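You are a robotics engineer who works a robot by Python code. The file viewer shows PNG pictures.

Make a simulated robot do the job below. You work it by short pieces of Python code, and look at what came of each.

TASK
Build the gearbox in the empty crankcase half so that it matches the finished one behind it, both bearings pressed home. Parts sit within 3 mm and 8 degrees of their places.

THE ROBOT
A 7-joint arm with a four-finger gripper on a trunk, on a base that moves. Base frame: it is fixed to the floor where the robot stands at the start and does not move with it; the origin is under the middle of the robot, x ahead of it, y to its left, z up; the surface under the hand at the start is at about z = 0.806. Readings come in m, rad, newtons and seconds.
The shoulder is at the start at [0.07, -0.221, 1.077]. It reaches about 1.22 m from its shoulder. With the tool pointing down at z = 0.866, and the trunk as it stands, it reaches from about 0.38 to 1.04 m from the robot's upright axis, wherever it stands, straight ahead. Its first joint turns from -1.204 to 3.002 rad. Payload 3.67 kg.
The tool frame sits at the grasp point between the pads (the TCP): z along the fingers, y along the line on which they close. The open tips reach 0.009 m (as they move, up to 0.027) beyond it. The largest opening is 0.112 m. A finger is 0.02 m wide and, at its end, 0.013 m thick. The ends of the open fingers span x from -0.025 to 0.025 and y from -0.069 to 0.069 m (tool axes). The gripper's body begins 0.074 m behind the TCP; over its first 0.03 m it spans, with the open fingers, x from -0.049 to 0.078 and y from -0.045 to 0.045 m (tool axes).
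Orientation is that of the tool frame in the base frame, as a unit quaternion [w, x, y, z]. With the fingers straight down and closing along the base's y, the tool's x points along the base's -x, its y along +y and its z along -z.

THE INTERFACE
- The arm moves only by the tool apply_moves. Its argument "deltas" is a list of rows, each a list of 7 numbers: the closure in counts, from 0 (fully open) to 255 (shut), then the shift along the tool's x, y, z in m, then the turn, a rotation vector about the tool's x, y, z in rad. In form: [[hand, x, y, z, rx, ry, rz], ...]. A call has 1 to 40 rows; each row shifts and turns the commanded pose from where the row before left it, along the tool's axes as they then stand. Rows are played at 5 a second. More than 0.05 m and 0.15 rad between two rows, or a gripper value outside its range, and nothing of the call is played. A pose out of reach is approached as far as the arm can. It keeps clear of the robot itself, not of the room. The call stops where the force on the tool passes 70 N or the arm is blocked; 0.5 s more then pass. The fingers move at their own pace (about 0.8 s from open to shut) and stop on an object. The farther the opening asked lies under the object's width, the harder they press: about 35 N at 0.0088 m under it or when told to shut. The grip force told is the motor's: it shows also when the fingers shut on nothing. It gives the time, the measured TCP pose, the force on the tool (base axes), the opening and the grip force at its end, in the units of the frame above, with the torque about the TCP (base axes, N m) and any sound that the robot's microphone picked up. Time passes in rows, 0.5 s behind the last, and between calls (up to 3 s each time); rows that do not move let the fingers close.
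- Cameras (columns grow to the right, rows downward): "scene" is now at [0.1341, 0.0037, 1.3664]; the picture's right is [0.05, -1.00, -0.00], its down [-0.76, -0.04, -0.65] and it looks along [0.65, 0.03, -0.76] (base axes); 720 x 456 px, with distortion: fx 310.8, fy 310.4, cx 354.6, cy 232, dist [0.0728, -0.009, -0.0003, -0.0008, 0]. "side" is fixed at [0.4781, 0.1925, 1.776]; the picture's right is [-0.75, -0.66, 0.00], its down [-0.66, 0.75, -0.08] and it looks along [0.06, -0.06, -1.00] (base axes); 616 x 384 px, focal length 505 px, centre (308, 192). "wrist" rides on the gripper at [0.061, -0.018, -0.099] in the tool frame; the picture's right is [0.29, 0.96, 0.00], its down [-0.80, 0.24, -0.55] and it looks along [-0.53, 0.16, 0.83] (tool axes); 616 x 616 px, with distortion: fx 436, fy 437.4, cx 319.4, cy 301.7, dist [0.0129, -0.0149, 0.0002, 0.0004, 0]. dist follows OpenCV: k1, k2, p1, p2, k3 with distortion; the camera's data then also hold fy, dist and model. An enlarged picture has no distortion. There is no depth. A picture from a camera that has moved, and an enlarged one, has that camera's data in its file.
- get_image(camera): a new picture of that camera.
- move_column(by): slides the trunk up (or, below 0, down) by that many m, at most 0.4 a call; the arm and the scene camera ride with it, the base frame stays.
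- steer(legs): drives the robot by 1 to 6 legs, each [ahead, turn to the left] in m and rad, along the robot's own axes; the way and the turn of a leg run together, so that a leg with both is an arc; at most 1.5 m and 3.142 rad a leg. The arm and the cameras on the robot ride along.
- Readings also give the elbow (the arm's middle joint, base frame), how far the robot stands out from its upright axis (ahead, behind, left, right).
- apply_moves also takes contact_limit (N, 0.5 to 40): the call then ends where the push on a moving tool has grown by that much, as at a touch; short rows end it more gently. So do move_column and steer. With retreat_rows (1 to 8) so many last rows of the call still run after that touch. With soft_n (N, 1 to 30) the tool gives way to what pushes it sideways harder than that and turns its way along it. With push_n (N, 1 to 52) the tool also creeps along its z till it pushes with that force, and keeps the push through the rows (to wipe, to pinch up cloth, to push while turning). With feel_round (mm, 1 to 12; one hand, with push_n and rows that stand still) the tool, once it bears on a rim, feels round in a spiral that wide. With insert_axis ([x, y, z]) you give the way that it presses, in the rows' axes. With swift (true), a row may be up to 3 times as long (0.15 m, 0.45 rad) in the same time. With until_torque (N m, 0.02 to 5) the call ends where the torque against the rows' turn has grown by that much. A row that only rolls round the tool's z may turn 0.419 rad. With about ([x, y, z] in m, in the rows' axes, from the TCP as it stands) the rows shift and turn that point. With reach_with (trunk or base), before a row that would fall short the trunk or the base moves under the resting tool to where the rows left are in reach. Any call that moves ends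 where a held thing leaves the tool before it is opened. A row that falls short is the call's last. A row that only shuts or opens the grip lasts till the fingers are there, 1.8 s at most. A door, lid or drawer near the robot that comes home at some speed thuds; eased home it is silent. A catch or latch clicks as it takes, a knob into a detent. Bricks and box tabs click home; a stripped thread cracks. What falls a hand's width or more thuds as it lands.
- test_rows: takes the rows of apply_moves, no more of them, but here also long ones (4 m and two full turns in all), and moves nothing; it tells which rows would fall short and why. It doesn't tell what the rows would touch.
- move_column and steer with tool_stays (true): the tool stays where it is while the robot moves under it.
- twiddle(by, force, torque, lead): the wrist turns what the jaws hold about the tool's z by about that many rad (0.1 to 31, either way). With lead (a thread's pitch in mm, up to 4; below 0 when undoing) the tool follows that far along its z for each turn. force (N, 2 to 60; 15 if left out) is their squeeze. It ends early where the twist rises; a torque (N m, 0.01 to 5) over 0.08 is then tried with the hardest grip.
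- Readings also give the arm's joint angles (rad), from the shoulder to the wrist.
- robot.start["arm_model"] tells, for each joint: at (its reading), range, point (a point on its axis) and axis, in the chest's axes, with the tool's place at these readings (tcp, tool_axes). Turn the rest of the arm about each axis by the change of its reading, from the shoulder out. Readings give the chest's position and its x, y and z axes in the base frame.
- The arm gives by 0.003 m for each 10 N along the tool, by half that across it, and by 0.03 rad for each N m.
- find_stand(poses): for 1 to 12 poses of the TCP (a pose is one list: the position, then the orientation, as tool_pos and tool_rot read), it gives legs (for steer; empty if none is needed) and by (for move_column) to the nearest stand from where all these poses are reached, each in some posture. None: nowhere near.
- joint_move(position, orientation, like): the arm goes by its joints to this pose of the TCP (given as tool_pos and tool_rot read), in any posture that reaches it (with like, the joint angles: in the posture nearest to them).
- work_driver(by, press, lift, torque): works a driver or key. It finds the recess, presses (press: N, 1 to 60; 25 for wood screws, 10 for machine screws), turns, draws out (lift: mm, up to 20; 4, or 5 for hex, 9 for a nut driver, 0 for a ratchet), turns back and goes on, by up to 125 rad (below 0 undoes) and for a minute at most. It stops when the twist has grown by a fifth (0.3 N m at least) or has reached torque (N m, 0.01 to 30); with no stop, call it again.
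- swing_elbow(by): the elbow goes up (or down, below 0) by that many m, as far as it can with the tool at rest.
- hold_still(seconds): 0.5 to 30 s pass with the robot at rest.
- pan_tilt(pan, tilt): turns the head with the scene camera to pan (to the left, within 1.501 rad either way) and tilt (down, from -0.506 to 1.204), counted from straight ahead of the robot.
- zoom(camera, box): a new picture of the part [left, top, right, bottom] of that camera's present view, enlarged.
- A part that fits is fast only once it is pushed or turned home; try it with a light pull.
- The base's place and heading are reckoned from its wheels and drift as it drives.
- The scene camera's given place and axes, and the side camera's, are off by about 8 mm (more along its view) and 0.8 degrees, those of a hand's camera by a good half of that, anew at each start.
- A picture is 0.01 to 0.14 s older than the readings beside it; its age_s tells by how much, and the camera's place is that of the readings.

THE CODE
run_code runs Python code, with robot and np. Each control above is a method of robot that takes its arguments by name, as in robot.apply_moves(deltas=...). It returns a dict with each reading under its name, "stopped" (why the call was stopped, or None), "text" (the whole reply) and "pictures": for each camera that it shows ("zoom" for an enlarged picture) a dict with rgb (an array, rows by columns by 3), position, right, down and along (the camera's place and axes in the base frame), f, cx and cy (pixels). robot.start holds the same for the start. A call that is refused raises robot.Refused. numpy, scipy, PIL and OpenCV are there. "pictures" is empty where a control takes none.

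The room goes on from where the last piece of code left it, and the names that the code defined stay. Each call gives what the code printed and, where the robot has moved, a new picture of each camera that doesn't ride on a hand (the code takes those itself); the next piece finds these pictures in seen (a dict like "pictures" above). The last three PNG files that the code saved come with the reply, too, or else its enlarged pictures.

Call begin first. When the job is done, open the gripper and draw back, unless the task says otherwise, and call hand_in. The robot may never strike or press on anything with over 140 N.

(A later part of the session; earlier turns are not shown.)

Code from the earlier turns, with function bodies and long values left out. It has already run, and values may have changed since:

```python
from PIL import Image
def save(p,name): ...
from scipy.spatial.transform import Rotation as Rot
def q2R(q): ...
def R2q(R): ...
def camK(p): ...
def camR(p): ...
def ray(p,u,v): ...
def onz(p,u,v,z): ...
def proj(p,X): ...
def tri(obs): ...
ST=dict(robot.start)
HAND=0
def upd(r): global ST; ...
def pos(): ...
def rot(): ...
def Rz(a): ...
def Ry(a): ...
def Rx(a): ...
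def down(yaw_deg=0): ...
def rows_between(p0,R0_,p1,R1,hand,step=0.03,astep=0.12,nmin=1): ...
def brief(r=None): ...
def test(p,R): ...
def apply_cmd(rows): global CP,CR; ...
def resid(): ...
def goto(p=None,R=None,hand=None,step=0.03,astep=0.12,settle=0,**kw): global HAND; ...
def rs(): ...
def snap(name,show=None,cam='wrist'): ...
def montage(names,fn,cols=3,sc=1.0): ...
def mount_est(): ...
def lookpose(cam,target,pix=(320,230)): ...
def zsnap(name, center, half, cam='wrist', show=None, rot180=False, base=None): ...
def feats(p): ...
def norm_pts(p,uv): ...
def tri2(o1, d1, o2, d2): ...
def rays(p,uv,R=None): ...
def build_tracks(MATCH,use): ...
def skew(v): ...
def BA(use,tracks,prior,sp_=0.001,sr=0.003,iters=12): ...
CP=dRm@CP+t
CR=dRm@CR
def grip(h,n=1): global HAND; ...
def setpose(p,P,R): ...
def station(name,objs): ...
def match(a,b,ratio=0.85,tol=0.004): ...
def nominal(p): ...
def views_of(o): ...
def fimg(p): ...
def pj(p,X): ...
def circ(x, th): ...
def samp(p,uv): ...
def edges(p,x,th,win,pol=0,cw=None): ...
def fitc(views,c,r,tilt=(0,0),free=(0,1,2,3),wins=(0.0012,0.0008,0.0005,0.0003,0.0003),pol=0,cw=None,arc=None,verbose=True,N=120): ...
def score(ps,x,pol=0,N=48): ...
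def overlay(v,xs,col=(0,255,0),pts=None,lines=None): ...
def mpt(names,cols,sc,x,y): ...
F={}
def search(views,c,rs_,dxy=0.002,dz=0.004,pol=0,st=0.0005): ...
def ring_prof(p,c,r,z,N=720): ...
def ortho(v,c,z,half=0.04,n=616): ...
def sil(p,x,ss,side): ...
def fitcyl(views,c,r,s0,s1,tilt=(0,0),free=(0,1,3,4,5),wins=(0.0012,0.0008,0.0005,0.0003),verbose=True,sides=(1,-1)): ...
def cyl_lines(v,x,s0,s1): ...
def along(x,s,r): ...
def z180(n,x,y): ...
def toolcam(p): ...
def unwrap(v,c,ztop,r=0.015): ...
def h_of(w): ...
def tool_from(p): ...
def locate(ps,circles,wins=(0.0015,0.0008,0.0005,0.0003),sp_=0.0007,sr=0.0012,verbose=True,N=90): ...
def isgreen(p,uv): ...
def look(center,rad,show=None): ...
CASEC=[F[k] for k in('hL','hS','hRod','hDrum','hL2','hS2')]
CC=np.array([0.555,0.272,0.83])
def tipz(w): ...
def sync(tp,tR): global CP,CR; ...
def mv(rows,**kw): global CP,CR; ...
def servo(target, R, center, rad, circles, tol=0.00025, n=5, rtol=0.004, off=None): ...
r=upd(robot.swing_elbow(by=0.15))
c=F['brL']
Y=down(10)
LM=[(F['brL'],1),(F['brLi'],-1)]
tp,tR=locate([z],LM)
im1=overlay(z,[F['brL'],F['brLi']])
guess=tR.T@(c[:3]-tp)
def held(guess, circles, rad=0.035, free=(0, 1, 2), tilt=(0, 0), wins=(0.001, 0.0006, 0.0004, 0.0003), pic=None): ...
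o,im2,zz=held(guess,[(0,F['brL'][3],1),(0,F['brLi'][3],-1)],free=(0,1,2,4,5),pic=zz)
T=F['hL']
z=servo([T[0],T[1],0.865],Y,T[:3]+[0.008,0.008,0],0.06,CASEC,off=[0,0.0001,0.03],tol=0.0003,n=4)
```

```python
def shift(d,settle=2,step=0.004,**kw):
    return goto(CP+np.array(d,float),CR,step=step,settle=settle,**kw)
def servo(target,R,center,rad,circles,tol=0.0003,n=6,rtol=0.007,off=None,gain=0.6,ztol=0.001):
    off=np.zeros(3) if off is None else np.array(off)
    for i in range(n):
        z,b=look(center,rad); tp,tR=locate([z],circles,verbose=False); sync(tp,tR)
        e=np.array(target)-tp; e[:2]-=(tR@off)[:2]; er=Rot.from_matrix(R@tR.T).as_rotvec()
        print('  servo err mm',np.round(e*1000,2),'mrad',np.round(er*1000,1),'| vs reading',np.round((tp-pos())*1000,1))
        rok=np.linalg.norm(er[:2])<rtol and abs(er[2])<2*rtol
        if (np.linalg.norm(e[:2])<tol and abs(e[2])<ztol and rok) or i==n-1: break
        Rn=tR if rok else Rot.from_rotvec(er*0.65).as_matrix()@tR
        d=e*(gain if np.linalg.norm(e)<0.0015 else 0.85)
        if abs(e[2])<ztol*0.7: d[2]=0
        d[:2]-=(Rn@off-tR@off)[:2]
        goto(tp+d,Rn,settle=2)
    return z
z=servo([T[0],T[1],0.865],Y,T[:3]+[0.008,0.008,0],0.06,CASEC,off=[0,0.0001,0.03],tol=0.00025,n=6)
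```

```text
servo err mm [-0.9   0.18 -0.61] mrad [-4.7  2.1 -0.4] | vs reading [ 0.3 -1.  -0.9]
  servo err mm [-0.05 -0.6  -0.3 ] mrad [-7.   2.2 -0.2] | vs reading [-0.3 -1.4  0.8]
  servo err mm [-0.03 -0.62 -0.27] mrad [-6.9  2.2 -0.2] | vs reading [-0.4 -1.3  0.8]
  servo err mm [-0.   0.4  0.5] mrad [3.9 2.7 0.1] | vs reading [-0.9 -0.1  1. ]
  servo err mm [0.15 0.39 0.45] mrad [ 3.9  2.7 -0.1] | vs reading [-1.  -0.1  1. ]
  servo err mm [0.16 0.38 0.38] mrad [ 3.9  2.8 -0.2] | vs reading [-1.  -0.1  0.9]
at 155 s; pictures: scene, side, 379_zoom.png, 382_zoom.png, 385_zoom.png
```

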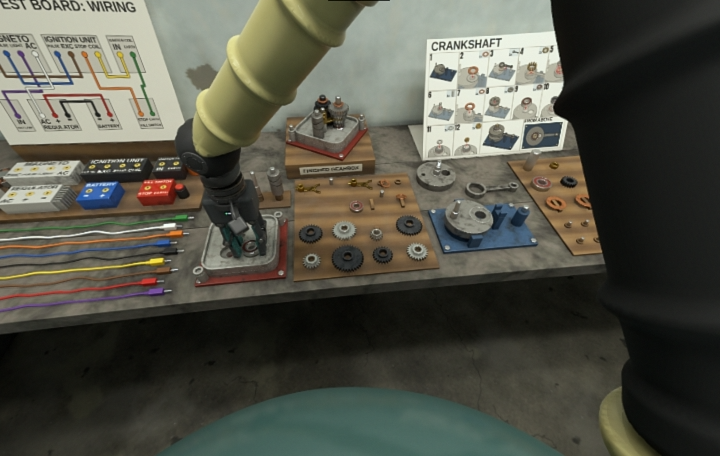

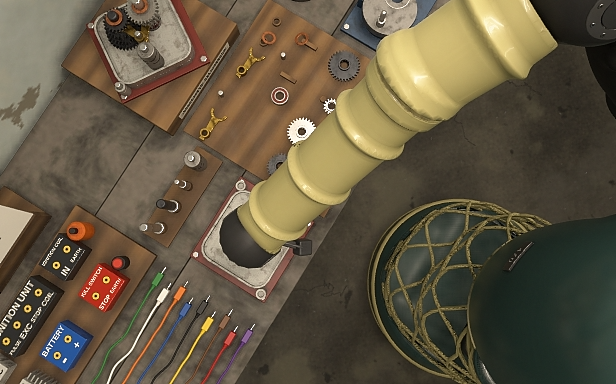

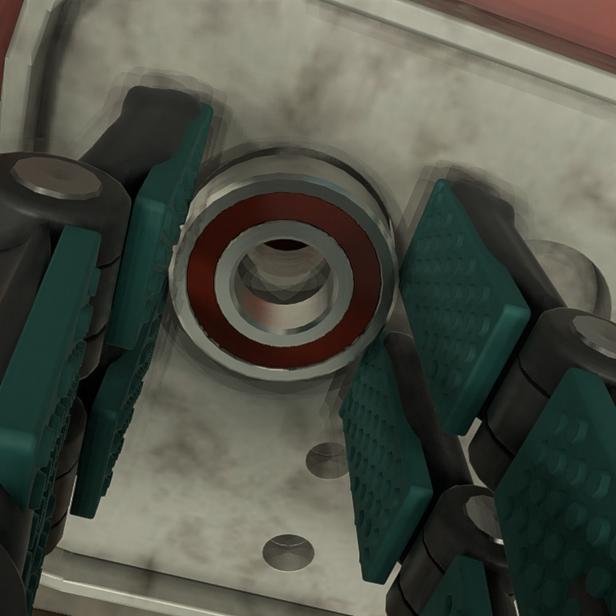

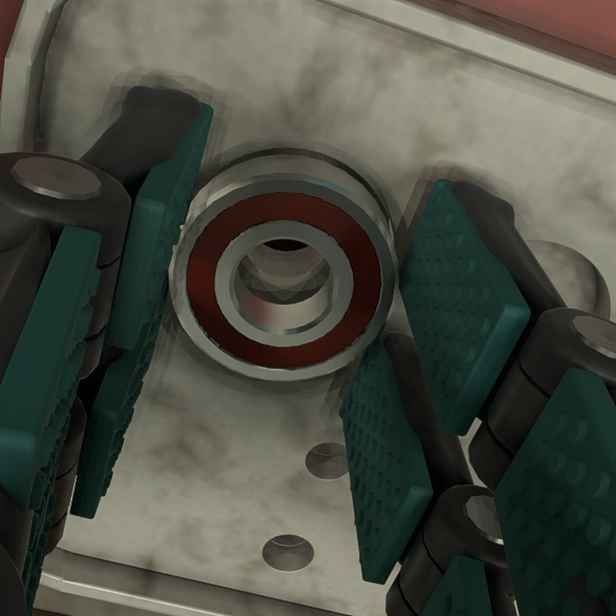

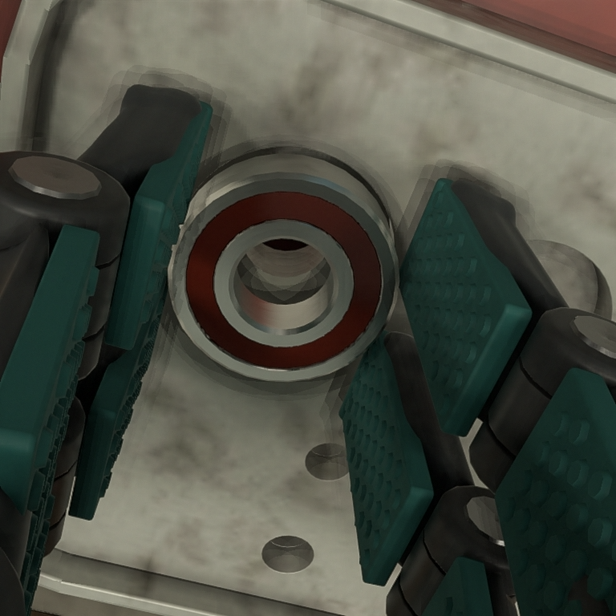

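```python
def still(s=0.5):
    r=upd(robot.hold_still(seconds=s)); print('  meanF',r.get('mean force'),'T',r['torque'],'pos',np.round(pos()*1000,1),'w',r['width'],'g',r['grasp_force'])
    extra=[l for l in r['text'].split('\n') if not any(l.startswith(k) for k in('time','tool_','ft_force','torque','width','grasp_force','joint an','elbow','trunk tr','robot x','stands','chest','head pan','mean force','joints allow'))]
    if extra: print('EXTRA:',extra)
    return r
still()
goto([CP[0],CP[1],0.8582],step=0.0007,contact_limit=6); still()
z,b=look(T[:3]+[0.008,0.008,0],0.06); tp,tR=locate([z],CASEC)
o,im2,zz=held([0,0,0.021],[(0,F['brL'][3],1),(0,F['brLi'][3],-1)]); print(tp+tR@o[0][:3])
montage([overlay(z,CASEC),im2],'a.png',2,0.8)
```

```text
meanF [0.23, -0.03, -0.48] T [-0.02, -0.03, 0.0] pos [530.4 246.1 863.6] w 0.0389 g 20.6
  meanF [0.1, -0.12, -0.69] T [0.0, -0.01, 0.02] pos [529.6 247.4 859.9] w 0.0389 g 19.9
  loc: corr mm [-0.4  -0.19 -0.65] mrad [-0.   0.4  0.2] inl 178 / 359 | tool [529.38 246.26 859.32] cmd [529.43 245.99 858.2 ] rot err [-0.2  0.3  0.2]
   c [-0.31  0.18 21.72] d 33.93 tilt [0. 0.] med res 0.033 n 120
   c [ 0.64 -0.05 19.77] d 23.81 tilt [0. 0.] med res 0.020 n 120
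[0.5297 0.2464 0.8376]
at 158 s; pictures: scene, side, a.png
```

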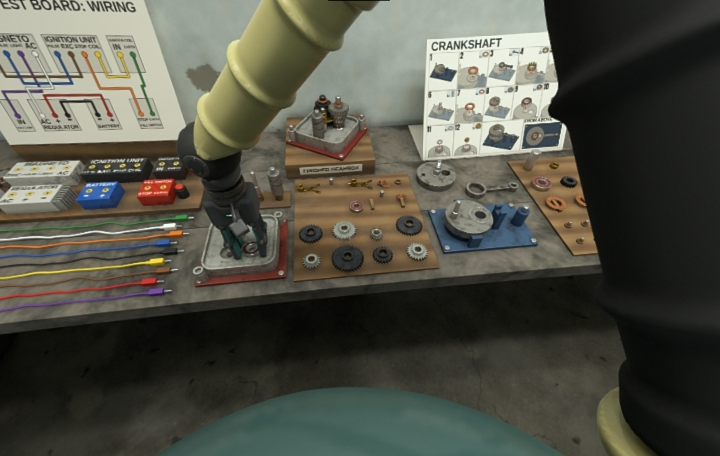

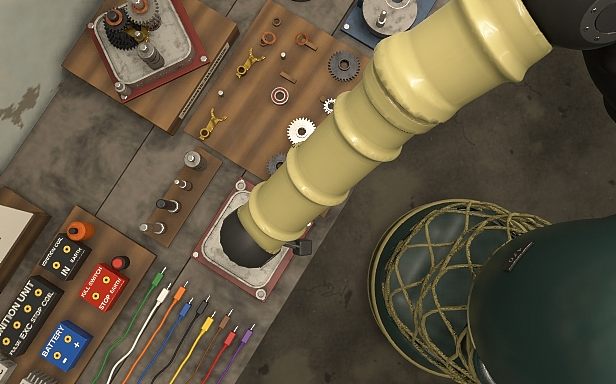

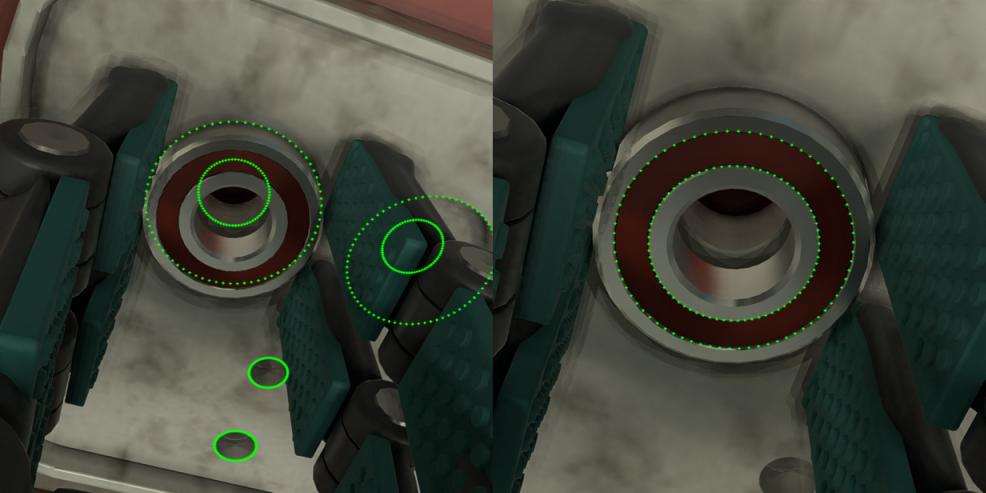

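```python
sync(tp,tR)
shift([0,0,-0.003],step=0.0005,settle=0,contact_limit=3); still()
grip(h_of(0.048),3); brief()
shift([0,0,0.025],step=0.005)
z,b=look(CC,0.06); tp,tR=locate([z],[F[k] for k in('hS','hRod','hDrum','hS2')]); sync(tp,tR)
z2,b=look(T[:3],0.03); setpose(z2,z['position'],camR(z))
best=max([(score([z2],np.array([T[0],T[1],zz,F['brL'][3],0,0]),1),zz) for zz in np.arange(0.829,0.842,0.0002)]); print(best)
x=fitc([z2],[T[0],T[1],best[1]],F['brL'][3],free=(2,),pol=1,wins=(.0005,.0003))
montage([overlay(z,CASEC),overlay(z2,[x])],'a.png',2,0.8)
```

```text
EXTRA: ["stopped in row 7: the force on the tool changed by as much as was asked; the commanded pose now lies on the row's line, as far along as the tool got"]
  meanF [-0.05, -0.13, 0.48] T [0.04, 0.04, -0.04] pos [529.  247.  856.5] w 0.0389 g 19.7
pos [0.5292 0.247  0.8563] z_ax [ 0.002 -0.004 -1.   ] yaw 10.0 F [0.6, -0.4, -0.9] T [0.02, 0.0, 0.0] w 0.048 g 0.1 stop None
  loc: corr mm [ 0.14 -0.28 -0.34] mrad [-0.1 -0.2  0.3] inl 204 / 243 | tool [528.76 246.1  882.89] cmd [529.  247.  881.5] rot err [ 1.3  0.5 -0.8]
(np.float32(6.274592), np.float64(0.8319999999999996))
   c [529.65 246.36 831.9 ] d 33.93 tilt [0. 0.] med res 0.137 n 120
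at 163 s; pictures: scene, side, a.png
```

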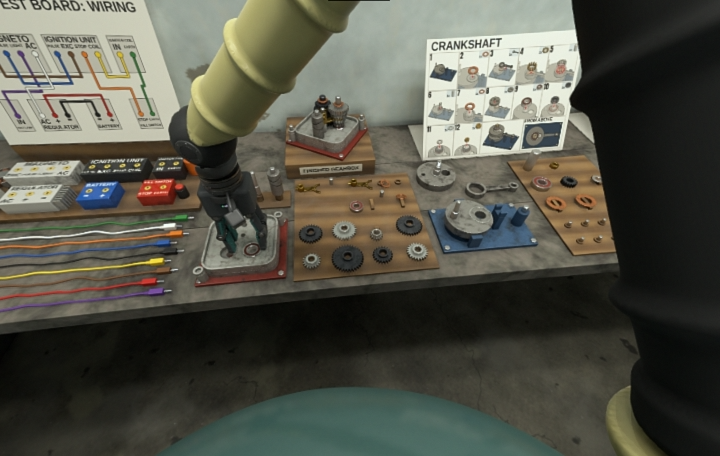

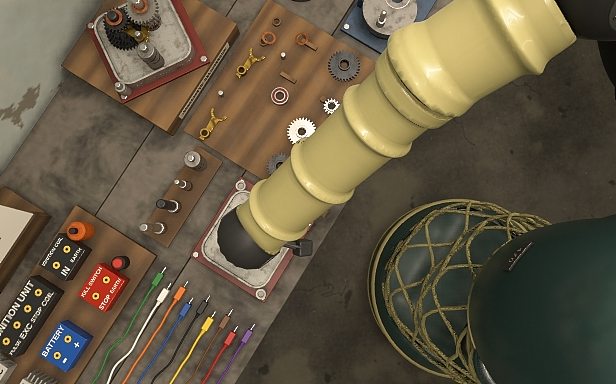

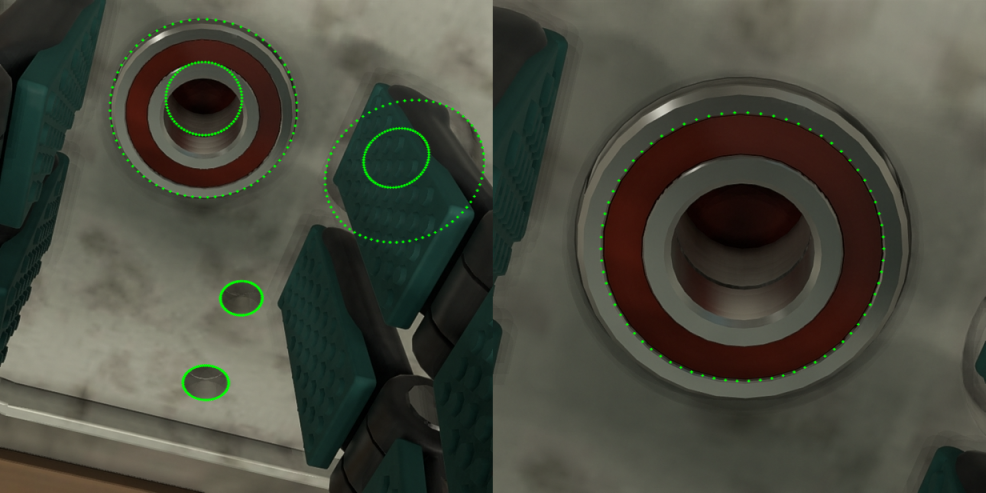

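```python
grip(h_of(0.018),2)
goto([T[0],T[1],0.865],Y,step=0.005,settle=2)
z=servo([T[0],T[1],0.865],Y,T[:3]+[0.008,0.008,0],0.06,[F[k] for k in('hS','hRod','hDrum','hS2','hL')],tol=0.0006,n=3)
shift([0,0,-0.009],step=0.0007,settle=0,contact_limit=3); still(); print('tips',pos()[2]-tipz(ST['width']))
r=mv([[HAND,0,0,0,0,0,0]]*12,push_n=45); brief(); print('tips',pos()[2]-tipz(ST['width'])); print(r.get('mean force'))
z,b=look(T[:3],0.04,'a.png')
```

```text
servo err mm [-1.13  0.31 -0.33] mrad [ 3.6  1.5 -0.3] | vs reading [-0.  -0.3 -0.2]
  servo err mm [-0.19  0.29 -0.37] mrad [4.2 2.4 0.2] | vs reading [-1.2 -0.7 -0.6]
EXTRA: ['heard: snap', "stopped in row 11: the force on the tool changed by as much as was asked; the commanded pose now lies on the row's line, as far along as the tool got"]
  meanF [0.3, 0.19, 0.68] T [0.02, 0.01, 0.02] pos [530.2 246.5 859.3] w 0.0179 g 0.1
tips 0.832229543075752
pos [0.5301 0.2466 0.8592] z_ax [-0.002 -0.    -1.   ] yaw 10.0 F [-0.6, -2.3, 41.9] T [-0.12, 0.01, 0.03] w 0.0176 g 0.1 stop None
tips 0.8321461383460919
[0.07, -2.54, 38.05]
at 172 s; pictures: scene, side, a.png
```

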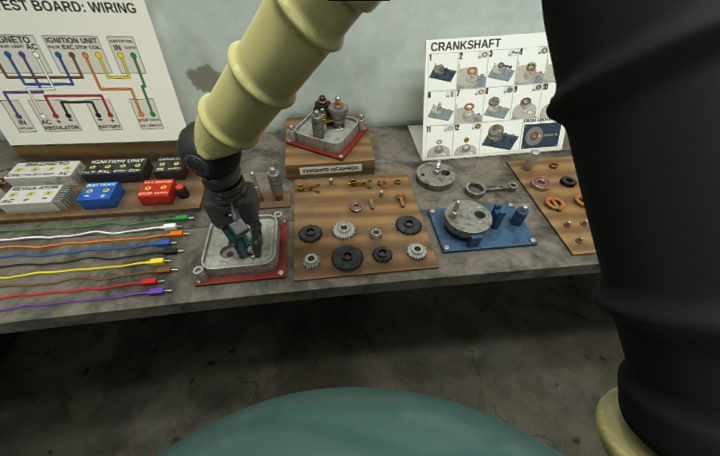

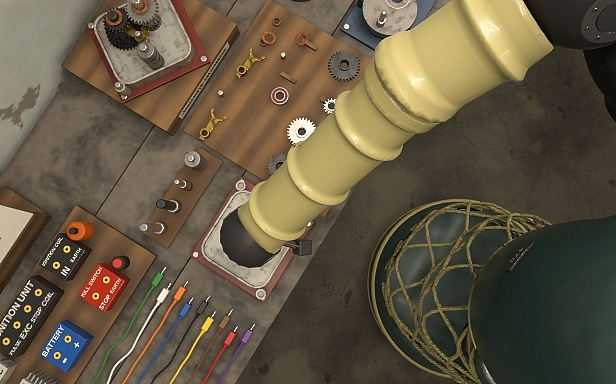

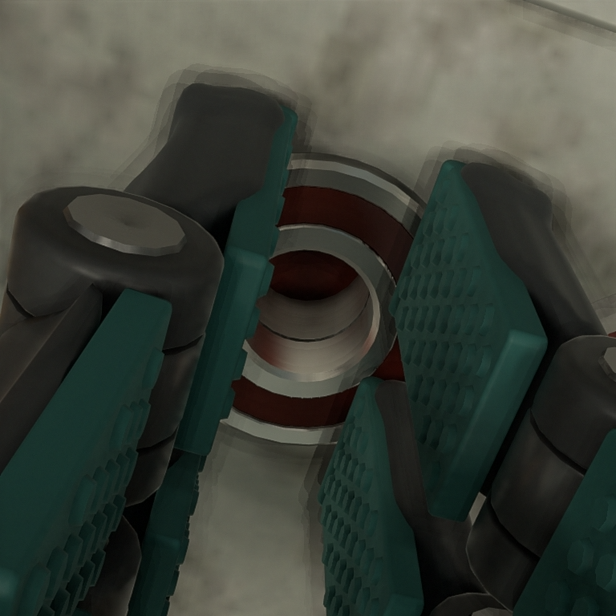

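```python
def tiny():
    Image.fromarray(np.zeros((8,8,3),np.uint8)).save('a.png')
def resync():
    sync(pos(),rot())
def align(R):  # bring the orientation to R from the readings (gentle)
    resync(); goto(CP,R)
shift([0,0,0.05],step=0.005); resync(); brief()
z,b=look(CC,0.06); tp,tR=locate([z],[F[k] for k in('hS','hRod','hDrum','hS2','hL')]); sync(tp,tR)
z2,b=look(T[:3],0.03); setpose(z2,z['position'],camR(z))
F['bL']=fitc([z2],[T[0],T[1],0.8318],F['brL'][3],free=(2,),pol=1,wins=(.0005,.0003)); F['bLi']=fitc([z2],[T[0],T[1],0.8318],F['brLi'][3],free=(2,),pol=-1,wins=(.0005,.0003))
im0=overlay(z2,[F['bL'],F['bLi']])
c=F['brS']; LM=[(F['brS'],1),(F['brSi'],-1)]
goto([CP[0],CP[1],0.94],Y); goto([0.58,0.17,0.94]); goto([c[0],c[1],0.92],Y,hand=h_of(0.046)); goto([c[0],c[1],0.850],Y,step=0.015,settle=2)
z=servo([c[0],c[1],0.850],Y,c,0.04,LM,tol=0.0005,n=4)
montage([im0,overlay(z,[F['brS'],F['brSi']])],'a.png',2,0.8); brief()
```

```text
pos [0.5288 0.2475 0.8902] z_ax [-0.006 -0.001 -1.   ] yaw 10.0 F [-1.0, 0.3, 0.0] T [0.04, 0.0, -0.02] w 0.0184 g 0.0 stop None
  loc: corr mm [0.38 0.49 0.41] mrad [ 0.2 -0.2  0.4] inl 165 / 225 | tool [528.9  247.16 890.52] cmd [528.8 247.5 890.2] rot err [-1.  -0.1  0.4]
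   c [529.65 246.36 831.65] d 33.93 tilt [0. 0.] med res 0.136 n 71
   c [529.65 246.36 832.02] d 23.81 tilt [0. 0.] med res 0.097 n 83
  servo err mm [-0.41  1.62 -0.33] mrad [ 0.4 -0.8 -1. ] | vs reading [-0.  -0.3  0.1]
  servo err mm [-0.77 -0.09 -0.66] mrad [ 0.  -0.6 -0.9] | vs reading [-1.  -1.3 -0.1]
  servo err mm [ 0.19  0.1  -0.76] mrad [-0.3 -0.4 -0.8] | vs reading [ 0.6 -0.5 -0.4]
pos [0.6911 0.0311 0.8512] z_ax [ 0.  0. -1.] yaw 10.1 F [0.7, 0.2, 0.7] T [-0.02, 0.0, 0.01] w 0.0461 g 0.2 stop None
at 181 s; pictures: scene, side, a.png
```

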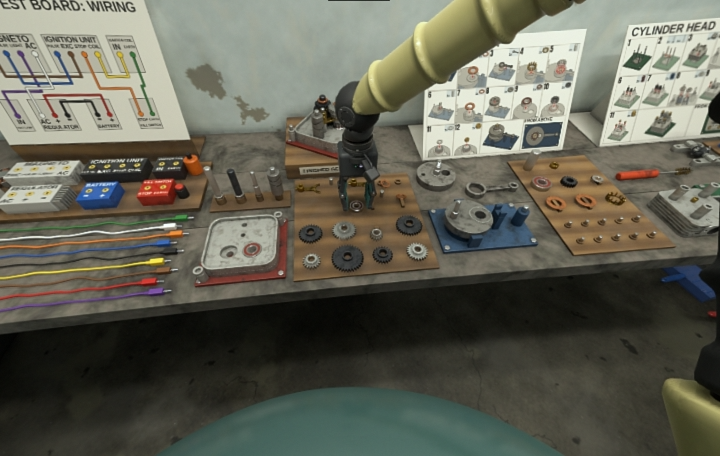

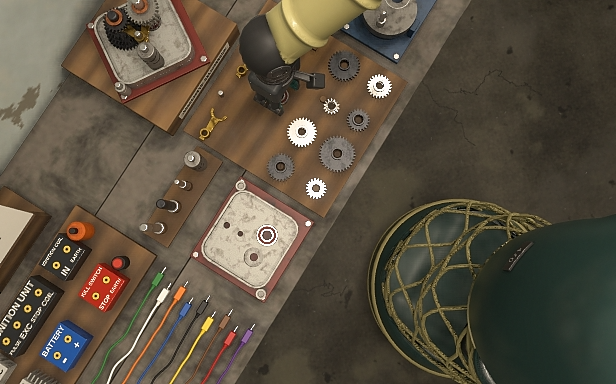

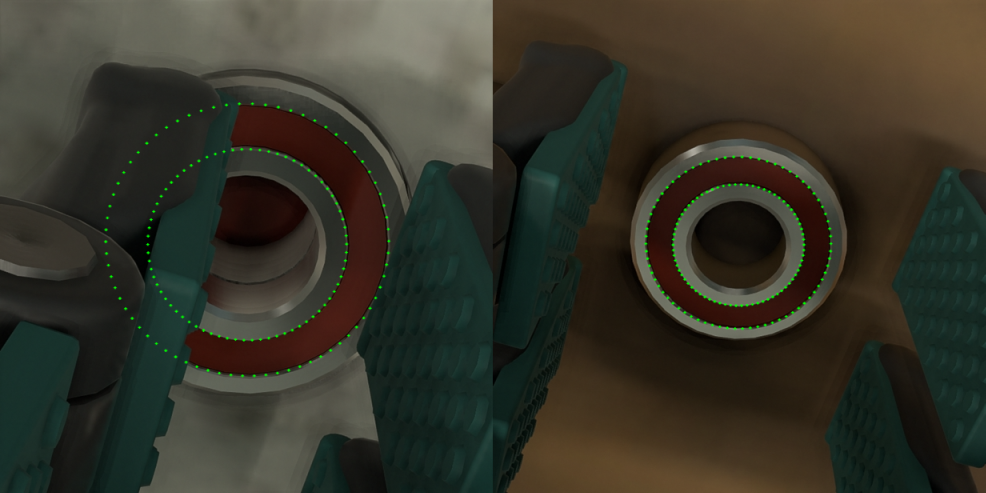

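```python
def footprint(c,yaw,w,z,th=0.013):
    R=down(yaw); L=[]
    for sy in(1,-1):
        for a,b in((0.0045,0.025),(-0.0045,-0.025)):
            P_=np.array([[a,sy*w/2,0],[b,sy*w/2,0],[b,sy*(w/2+th),0],[a,sy*(w/2+th),0],[a,sy*w/2,0]])@R.T+[c[0],c[1],z]; L.append(P_)
    return L
montage([overlay('a3',[],lines=footprint(c,10,0.042,0.812)),overlay('a4',[],lines=footprint(c,10,0.042,0.812))],'a.png',2)
nm=['a3_wash1','a4_wash1','a5_wash1','a3_dow2','a3_wash2','a4_wash2','a5_wash2','a2_dow1']
print('bar2 corners',tri([mpt(nm,4,.7,*q) for q in[(196,650),(675,620),(1055,598)]]),tri([mpt(nm,4,.7,*q) for q in[(252,657),(670,662),(1064,663)]]))
nm2=['a2_fork1','a5_fork1','a3_fork2','a4_fork2','a5_fork2','a0_S1','a6_S1','a7_S1']
print('peg top',tri([mpt(nm2,4,.7,*q) for q in[(579,693),(926,574),(1645,654)]]))
```

```text
bar2 corners [ 0.7363 -0.085   0.8046] [ 0.7329 -0.0793  0.8216]
peg top [ 0.626  -0.0214  0.8108]
at 181 s; pictures: a.png
```

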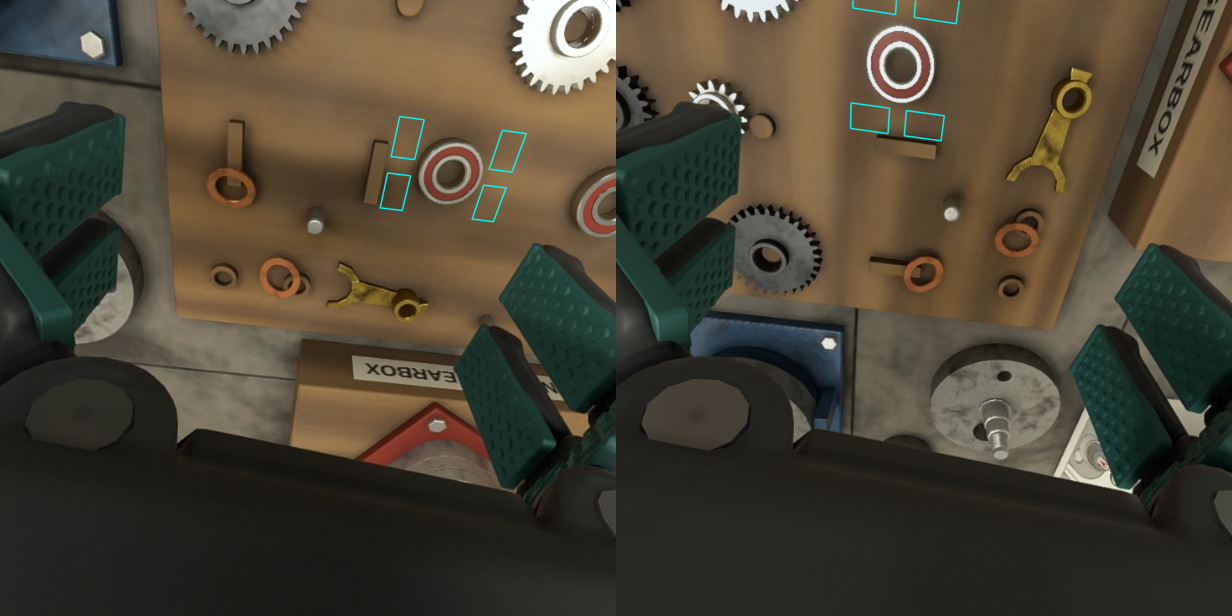

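```python
grip(h_of(0.041),2)
r=goto([CP[0],CP[1],0.8378],step=0.003,settle=1,contact_limit=3); z,b=look(c,0.04); tp,tR=locate([z],LM)
assert not r['stopped']
grip(h_of(0.028),3); brief()
z,b=look(c,0.04); tp,tR=locate([z],LM); sync(tp,tR); guess=tR.T@(c[:3]-tp); print(guess)
shift([0,0,0.03],step=0.005,settle=1); brief()
o,im2,zz=held(guess,[(0,F['brS'][3],1),(0,F['brSi'][3],-1)],free=(0,1))
off=(o[0][:3]+o[1][:3])/2
goto([CP[0],CP[1],0.93],Y); T=F['hS']
goto([0.58,0.18,0.93]); goto([T[0],T[1],0.90],Y); goto([T[0],T[1],0.866],step=0.008,settle=2)
LC=[F['hS'],F['hRod'],F['hDrum'],(F['bL'],1),(F['bLi'],-1)]
z=servo([T[0],T[1],0.865],Y,T[:3]+[0.015,-0.008,0],0.065,LC,off=[off[0],off[1],0.03],tol=0.0005,n=5)
montage([im2,overlay(z,[l[0] if isinstance(l,tuple) else l for l in LC])],'a.png',2,0.8)
```

```text
loc: corr mm [ 0.02  0.29 -0.03] mrad [0.1 0.1 0. ] inl 139 / 180 | tool [691.    30.62 837.57] cmd [691.7   30.61 837.8 ] rot err [-0.6  0.3  0.6]
pos [0.6921 0.0312 0.8374] z_ax [ 0.  0. -1.] yaw 10.1 F [-0.3, -0.6, 1.2] T [-0.03, 0.0, -0.01] w 0.0333 g 16.9 stop None
  loc: corr mm [-0.48 -0.61 -0.28] mrad [-0.3  0.3 -0.1] inl 141 / 180 | tool [691.48  30.58 837.55] cmd [691.7   30.61 837.8 ] rot err [-0.8 -0.4  0.2]
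[-0.0004  0.0001  0.0211]
pos [0.6909 0.0307 0.8676] z_ax [ 0.  0. -1.] yaw 10.1 F [-0.1, 0.4, -0.2] T [0.02, -0.01, -0.03] w 0.0333 g 17.0 stop None
   c [-0.45  0.07 21.12] d 29.73 tilt [0. 0.] med res 0.066 n 120
   c [-0.4   0.14 21.12] d 21.03 tilt [0. 0.] med res 0.047 n 120
  servo err mm [-0.1  -2.08 -0.3 ] mrad [-0.2  0.1 -1.5] | vs reading [-0.8 -0.6  0.2]
  servo err mm [-0.56  0.   -0.28] mrad [ 0.3 -0.8 -0.7] | vs reading [-0.9 -0.7  0.6]
  servo err mm [ 0.3   0.04 -0.67] mrad [-0.   0.3 -1.2] | vs reading [-2.4  0.6 -0.5]
at 193 s; pictures: scene, side, a.png
```

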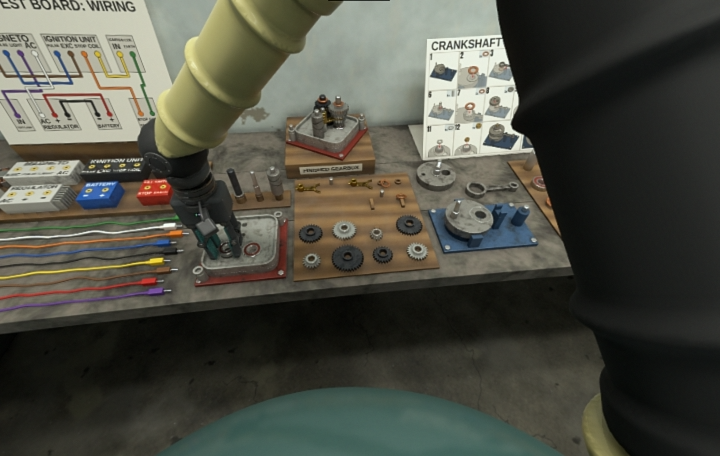

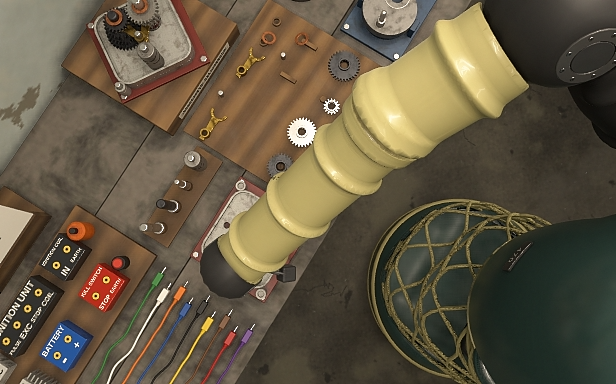

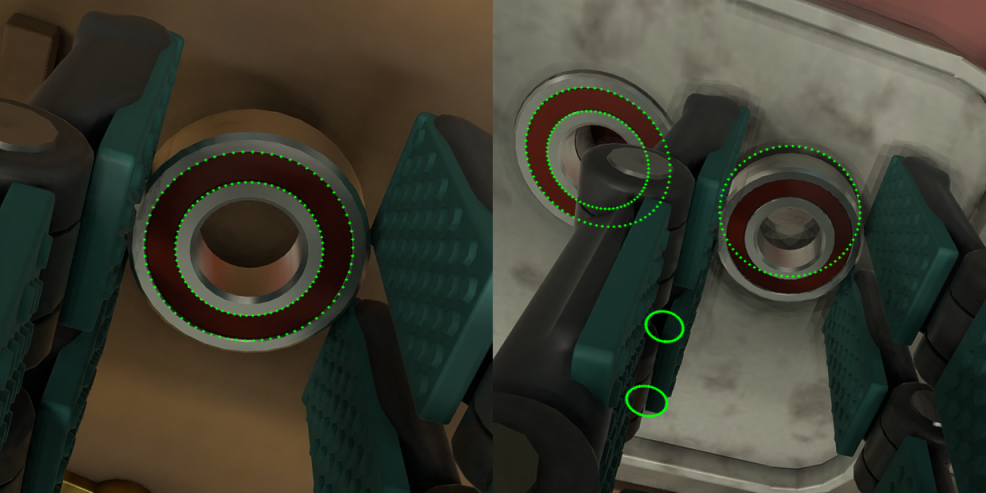

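```python
goto([CP[0],CP[1],0.8565],step=0.0007,contact_limit=3); still()
z,b=look(T[:3]+[0.015,-0.008,0],0.065); tp,tR=locate([z],LC); sync(tp,tR)
o,im2,zz=held(guess,[(0,F['brS'][3],1),(0,F['brSi'][3],-1)],free=(0,1)); print(tp+tR@o[0][:3], T[:3])
montage([overlay(z,[l[0] if isinstance(l,tuple) else l for l in LC]),im2],'a.png',2,0.8)
```

```text
EXTRA: ["stopped in row 8: the force on the tool changed by as much as was asked; the commanded pose now lies on the row's line, as far along as the tool got"]
  meanF [0.4, 0.01, 0.12] T [0.01, -0.01, 0.04] pos [520.9 294.2 859.2] w 0.0333 g 16.9
  loc: corr mm [-0.51 -0.07  1.24] mrad [ 0.1 -0.4  0.1] inl 116 / 280 | tool [520.43 293.24 860.24] cmd [520.9 294.2 859.2] rot err [-0.1  0.1 -0.5]
   c [-0.57  0.09 21.12] d 29.73 tilt [0. 0.] med res 0.072 n 120
   c [-0.41  0.13 21.12] d 21.03 tilt [0. 0.] med res 0.034 n 120
[0.521  0.2934 0.8391] [0.5216 0.2936 0.8299]
at 196 s; pictures: scene, side, a.png
```

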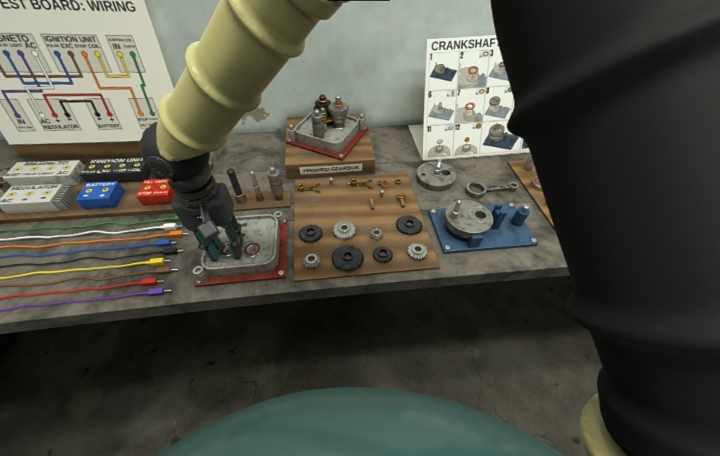

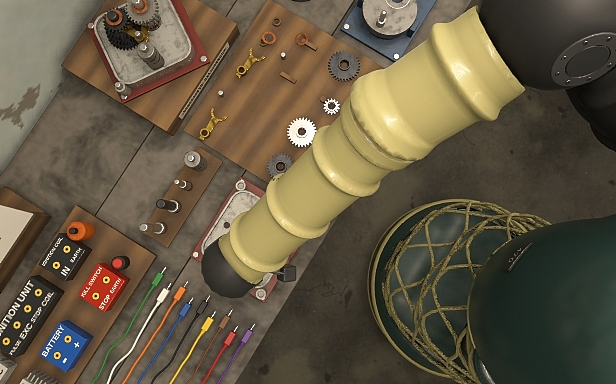

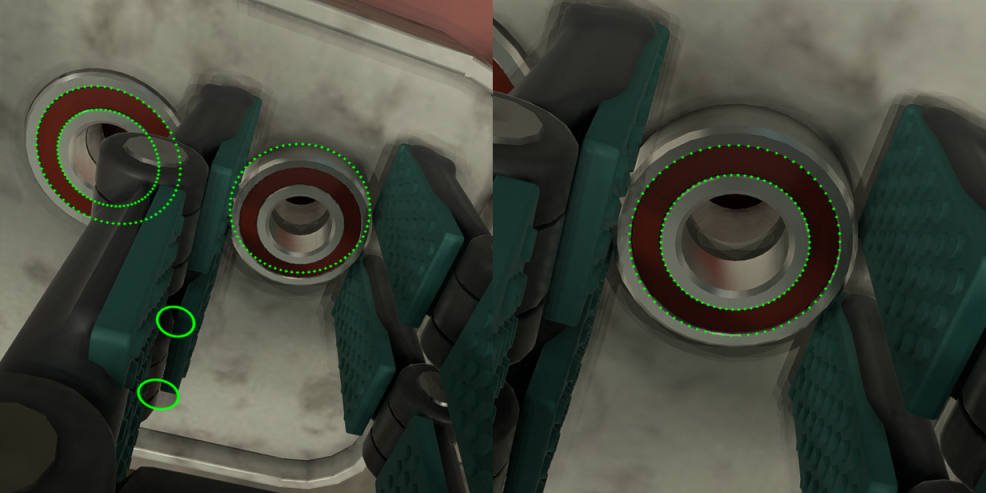

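```python
grip(h_of(0.041),3); brief()
shift([0,0,0.025],step=0.005); grip(h_of(0.06),2)
LC2=[F['hRod'],F['hDrum'],(F['bL'],1),(F['bLi'],-1),F['hS']]
z,b=look(CC,0.065); tp,tR=locate([z],LC2); sync(tp,tR)
z2,b=look(T[:3],0.03); setpose(z2,z['position'],camR(z))
best=max([(score([z2],np.array([T[0],T[1],zz,F['brS'][3],0,0]),1),zz) for zz in np.arange(0.829,0.842,0.0002)]); print(best)
x=fitc([z2],[T[0],T[1],best[1]],F['brS'][3],free=(2,),pol=1,wins=(.0005,.0003))
montage([overlay(z,CASEC),overlay(z2,[x])],'a.png',2,0.8)
```

```text
pos [0.5189 0.294  0.8604] z_ax [ 0.  0. -1.] yaw 10.1 F [0.2, -0.2, -0.2] T [0.0, -0.03, -0.01] w 0.0404 g 0.0 stop None
  loc: corr mm [-0.69 -0.69  0.03] mrad [-0.3  0.3 -0.7] inl 206 / 342 | tool [520.37 292.07 886.69] cmd [520.43 293.24 885.24] rot err [0.3 0.1 0.3]
(np.float32(5.34965), np.float64(0.8319999999999996))
   c [521.6  293.56 832.24] d 29.73 tilt [0. 0.] med res 0.093 n 120
at 199 s; pictures: scene, side, a.png
```

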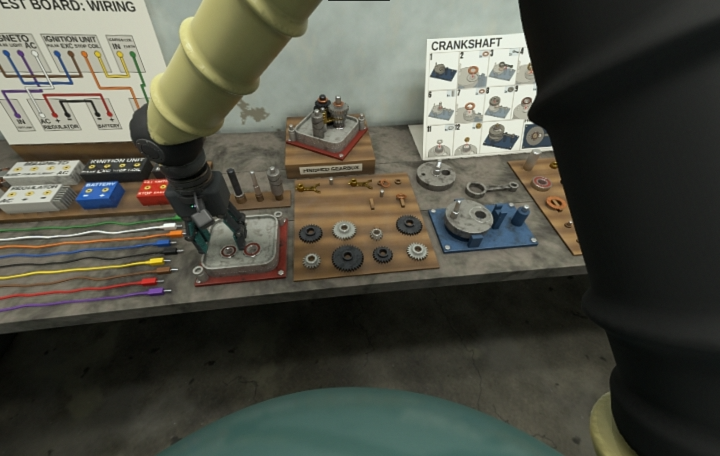

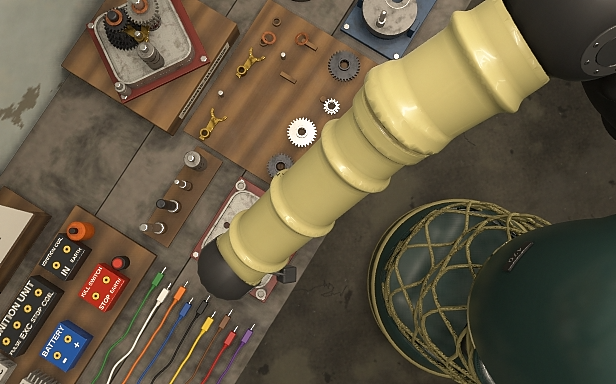

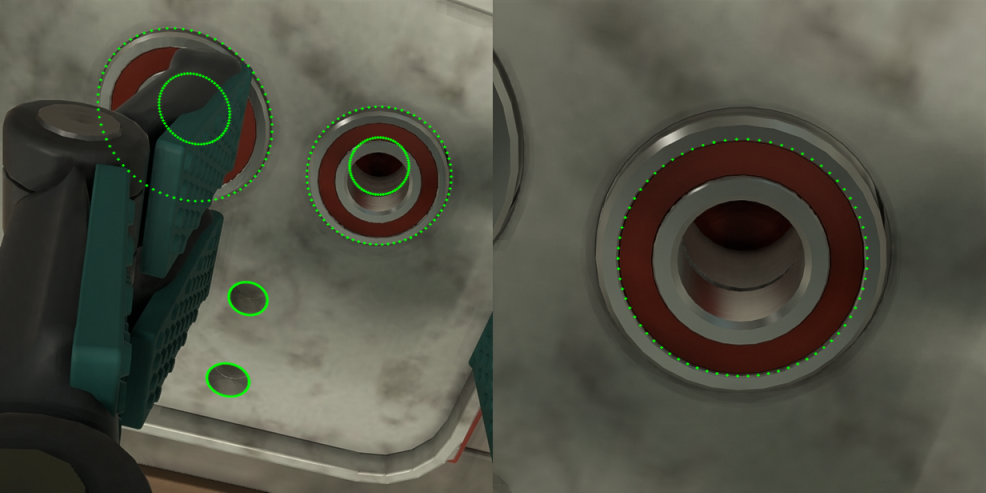

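```python
grip(h_of(0.016),2)
goto([T[0],T[1],0.865],Y,step=0.005,settle=2)
z=servo([T[0],T[1],0.865],Y,T[:3]+[0.015,-0.008,0],0.065,LC2,tol=0.0008,n=3)
shift([0,0,-0.009],step=0.0007,settle=0,contact_limit=3); still(); print('tips',pos()[2]-tipz(ST['width']))
r=mv([[HAND,0,0,0,0,0,0]]*12,push_n=45); brief(); print('tips',pos()[2]-tipz(ST['width'])); print(r.get('mean force'))
shift([0,0,0.06],step=0.005); resync(); grip(0,2); goto([0.535,0.27,0.91],Y,settle=2)
z,b=look(CC-[0.01,0,0],0.06); tp,tR=locate([z],LC2[:2]+[F['hS'],F['hL']]); sync(tp,tR)
for k,kk,T_ in(('bL','brL',F['hL']),('bS','brS',F['hS'])):
    z2,b=look(T_[:3],0.028); setpose(z2,z['position'],camR(z))
    F[k]=fitc([z2],[T_[0],T_[1],0.8318],F[kk][3],free=(0,1),pol=1,wins=(.0005,.0003)); F[k+'i']=fitc([z2],[T_[0],T_[1],0.8318],F[kk+'i'][3],free=(0,1),pol=-1,wins=(.0005,.0003))
    F[k+'b']=fitc([z2],[T_[0],T_[1],0.8312],0.0087 if k=='bL' else 0.0077,free=(2,3),wins=(.0004,.0003))
Image.fromarray(overlay(z,[F[k] for k in('bL','bLi','bS','bSi','bLb','bSb')])).save('a.png')
```

```text
servo err mm [-0.28 -1.07  0.39] mrad [ 0.3 -2.1 -1. ] | vs reading [-0.4  0.2 -0.7]
  servo err mm [-0.34 -0.15  0.44] mrad [ 0.6 -1.6 -0.8] | vs reading [-1.6 -0.8 -0.2]
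EXTRA: ["stopped in row 11: the force on the tool changed by as much as was asked; the commanded pose now lies on the row's line, as far along as the tool got"]
  meanF [-0.4, 0.04, 0.44] T [0.0, 0.01, 0.0] pos [522.6 295.3 859. ] w 0.016 g 0.1
tips 0.8320416069723341
EXTRA: ['heard: snap']
pos [0.5222 0.2955 0.8589] z_ax [ 0.002 -0.004 -1.   ] yaw 10.0 F [-2.7, -2.5, 45.2] T [-0.28, 0.16, 0.07] w 0.016 g 0.1 stop None
tips 0.8319416069723341
[-2.66, -1.14, 38.04]
  loc: corr mm [0.06 0.13 0.61] mrad [ 0.1 -0.7  0.1] inl 211 / 358 | tool [534.21 267.84 910.52] cmd [535. 270. 910.] rot err [-0.4  0.   0.3]
   c [529.68 246.3  831.8 ] d 33.93 tilt [0. 0.] med res 0.111 n 120
   c [529.61 246.31 831.8 ] d 23.81 tilt [0. 0.] med res 0.108 n 120
   c [529.65 246.36 831.54] d 17.24 tilt [0. 0.] med res 0.029 n 120
   c [521.56 293.62 831.8 ] d 29.73 tilt [0. 0.] med res 0.057 n 120
   c [521.57 293.58 831.8 ] d 21.03 tilt [0. 0.] med res 0.061 n 120
   c [521.6  293.56 831.47] d 15.28 tilt [0. 0.] med res 0.012 n 120
at 215 s; pictures: scene, side, a.png
```

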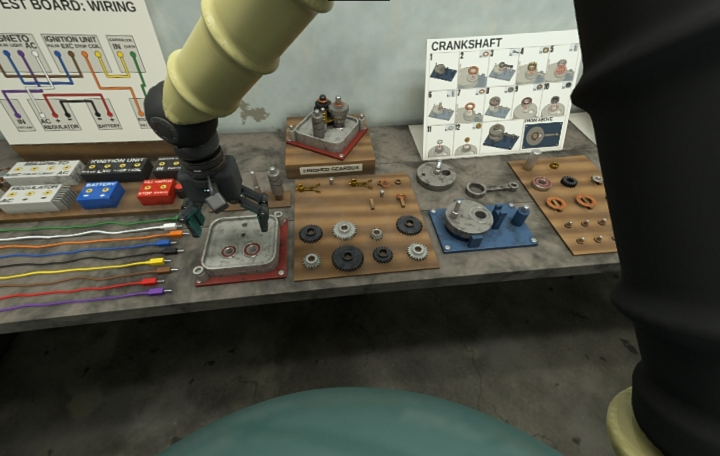

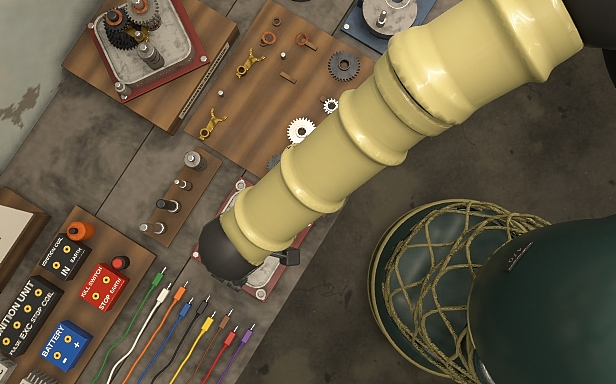

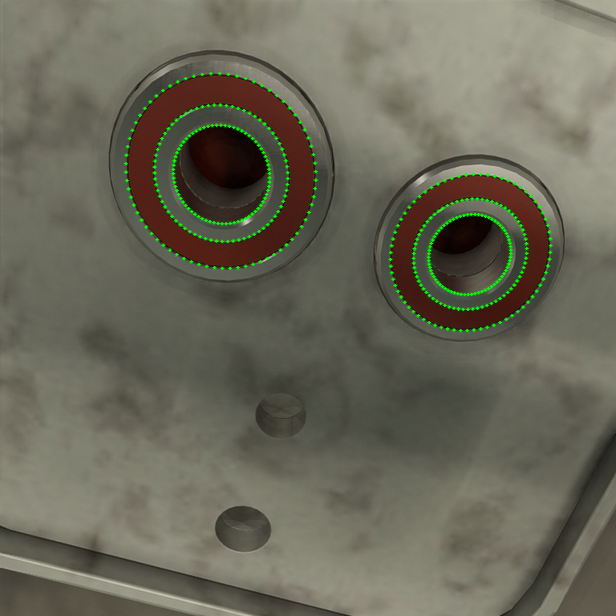

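```python
def cl_(L): return [l[0] if isinstance(l,tuple) else l for l in L]
c=F['shBc'].copy(); c[:2]=(F['shB'][:2]+F['shBc'][:2])/2
goto([0.56,0.28,0.98],Y,hand=h_of(0.04)); goto([c[0],c[1],0.975],Y); goto([c[0],c[1],0.945],Y,step=0.01,settle=2)
LR=[F['shS'],F['shB'],F['rod']]
z=servo([c[0],c[1],0.945],Y,c[:3],0.06,LR,tol=0.0005,n=4)
im1=overlay(z,LR,lines=cyl_lines(z,F['shBc'],-0.07,0))
grip(h_of(0.032),1)
goto([CP[0],CP[1],0.898],step=0.008,settle=2,contact_limit=3); brief()
z,b=look(c[:3]-[0,0,0.03],0.04); q=toolcam(z); g=rot().T@(c[:3]-pos()); print(g)
x=fitcyl([q],g,0.00843,0.004,0.06,free=(0,1)); im2=overlay(q,[],lines=cyl_lines(q,x,0,0.07))
montage([im1,im2],'a.png',2,0.8)
```

```text
servo err mm [ 0.9  -0.65 -1.47] mrad [ 0.7 -0.5  2.5] | vs reading [-0.7 -0.7  1.2]
  servo err mm [-1.16 -0.64  0.81] mrad [-0.3 -0.1  2.9] | vs reading [ 0.1  0.2 -1.3]
  servo err mm [0.84 0.48 0.74] mrad [ 0.1 -0.4  2.2] | vs reading [ 0.1 -0.6 -0. ]
  servo err mm [ 0.77  0.39 -0.3 ] mrad [-0.7 -0.2  2.7] | vs reading [-0.7  0.5 -0.1]
pos [0.6996 0.3249 0.8985] z_ax [ 0.  0. -1.] yaw 9.9 F [0.6, 0.0, -0.7] T [0.0, -0.02, 0.02] w 0.0317 g 0.0 stop None
[ 0.0006 -0.0009 -0.0058]
   cyl [-1.14 -0.26 -5.81] d 16.86 tilt [0. 0.] med res 0.028 n 80
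at 224 s; pictures: scene, side, a.png
```

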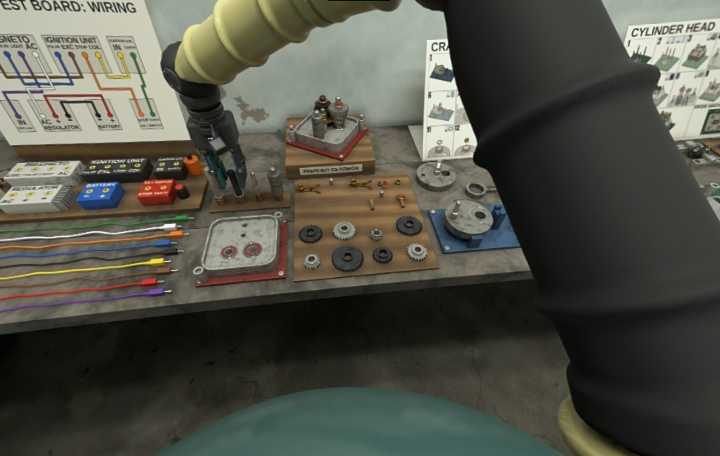

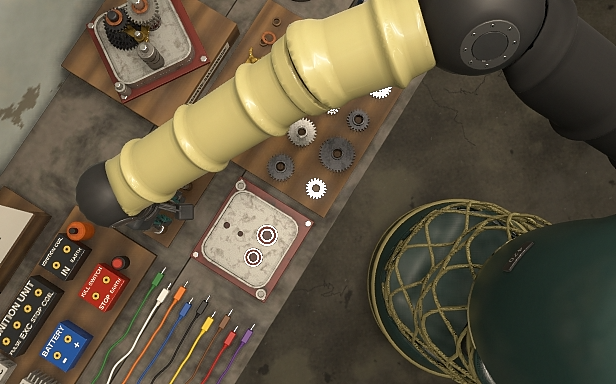

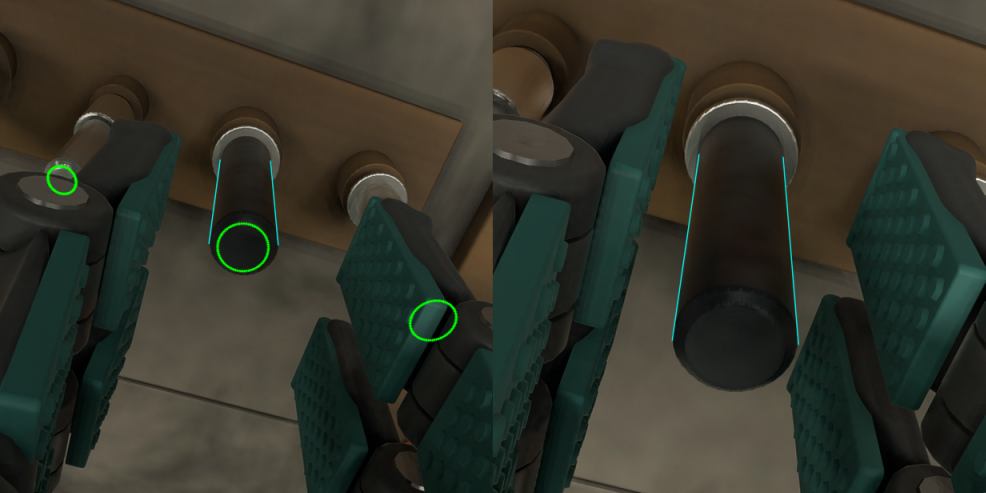

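```python
shift([0.0005,0,0],settle=1)
grip(h_of(0.020),1); grip(h_of(0.008),3); still()
r=shift([0,0,0.03],step=0.003,settle=0,contact_limit=8); still()
shift([0,0,0.035],step=0.008,settle=2); still()
z,b=look(pos()-[0,0,0.04],0.045); q=toolcam(z)
x=fitcyl([q],[0,0,-0.006],0.00843,0.004,0.06,free=(0,1)); x2=fitcyl([q],[0,0,-0.006],0.00843,0.004,0.06,free=(1,4)); 
t=fitc([q],[0,0,-0.006],0.0064,free=(0,1,3),wins=(.0005,.0003))
col=fitc([q],[0,0,0.066],0.0115,free=(0,1),wins=(.001,.0005,.0003),arc=[(-100,100)])
Image.fromarray(overlay(q,[t,col],lines=cyl_lines(q,x,0,0.1))).save('a.png')
zsnap('tmp',pos()-[0,0,0.05],45,cam='scene',show='b.png');
```

```text
meanF [0.12, -0.24, 0.66] T [-0.01, 0.0, 0.0] pos [698.9 324.3 897.8] w 0.0132 g 18.7
  meanF [0.24, 0.0, -2.05] T [-0.02, -0.02, 0.01] pos [700.2 324.4 927.3] w 0.0132 g 18.9
  meanF [-0.49, -0.12, -1.54] T [0.0, 0.01, -0.02] pos [699.5 324.  963.3] w 0.0132 g 19.2
   cyl [-2.21  0.91 -6.  ] d 16.86 tilt [0. 0.] med res 0.082 n 73
   cyl [ 0.   -0.04 -6.  ] d 16.86 tilt [-0.7  0. ] med res 0.122 n 73
   c [-0.44  0.17 -6.  ] d 13.35 tilt [0. 0.] med res 0.053 n 116
   c [-0.56  0.08 66.  ] d 23.00 tilt [0. 0.] med res 0.026 n 67
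at 231 s; pictures: scene, side, a.png, b.png
```

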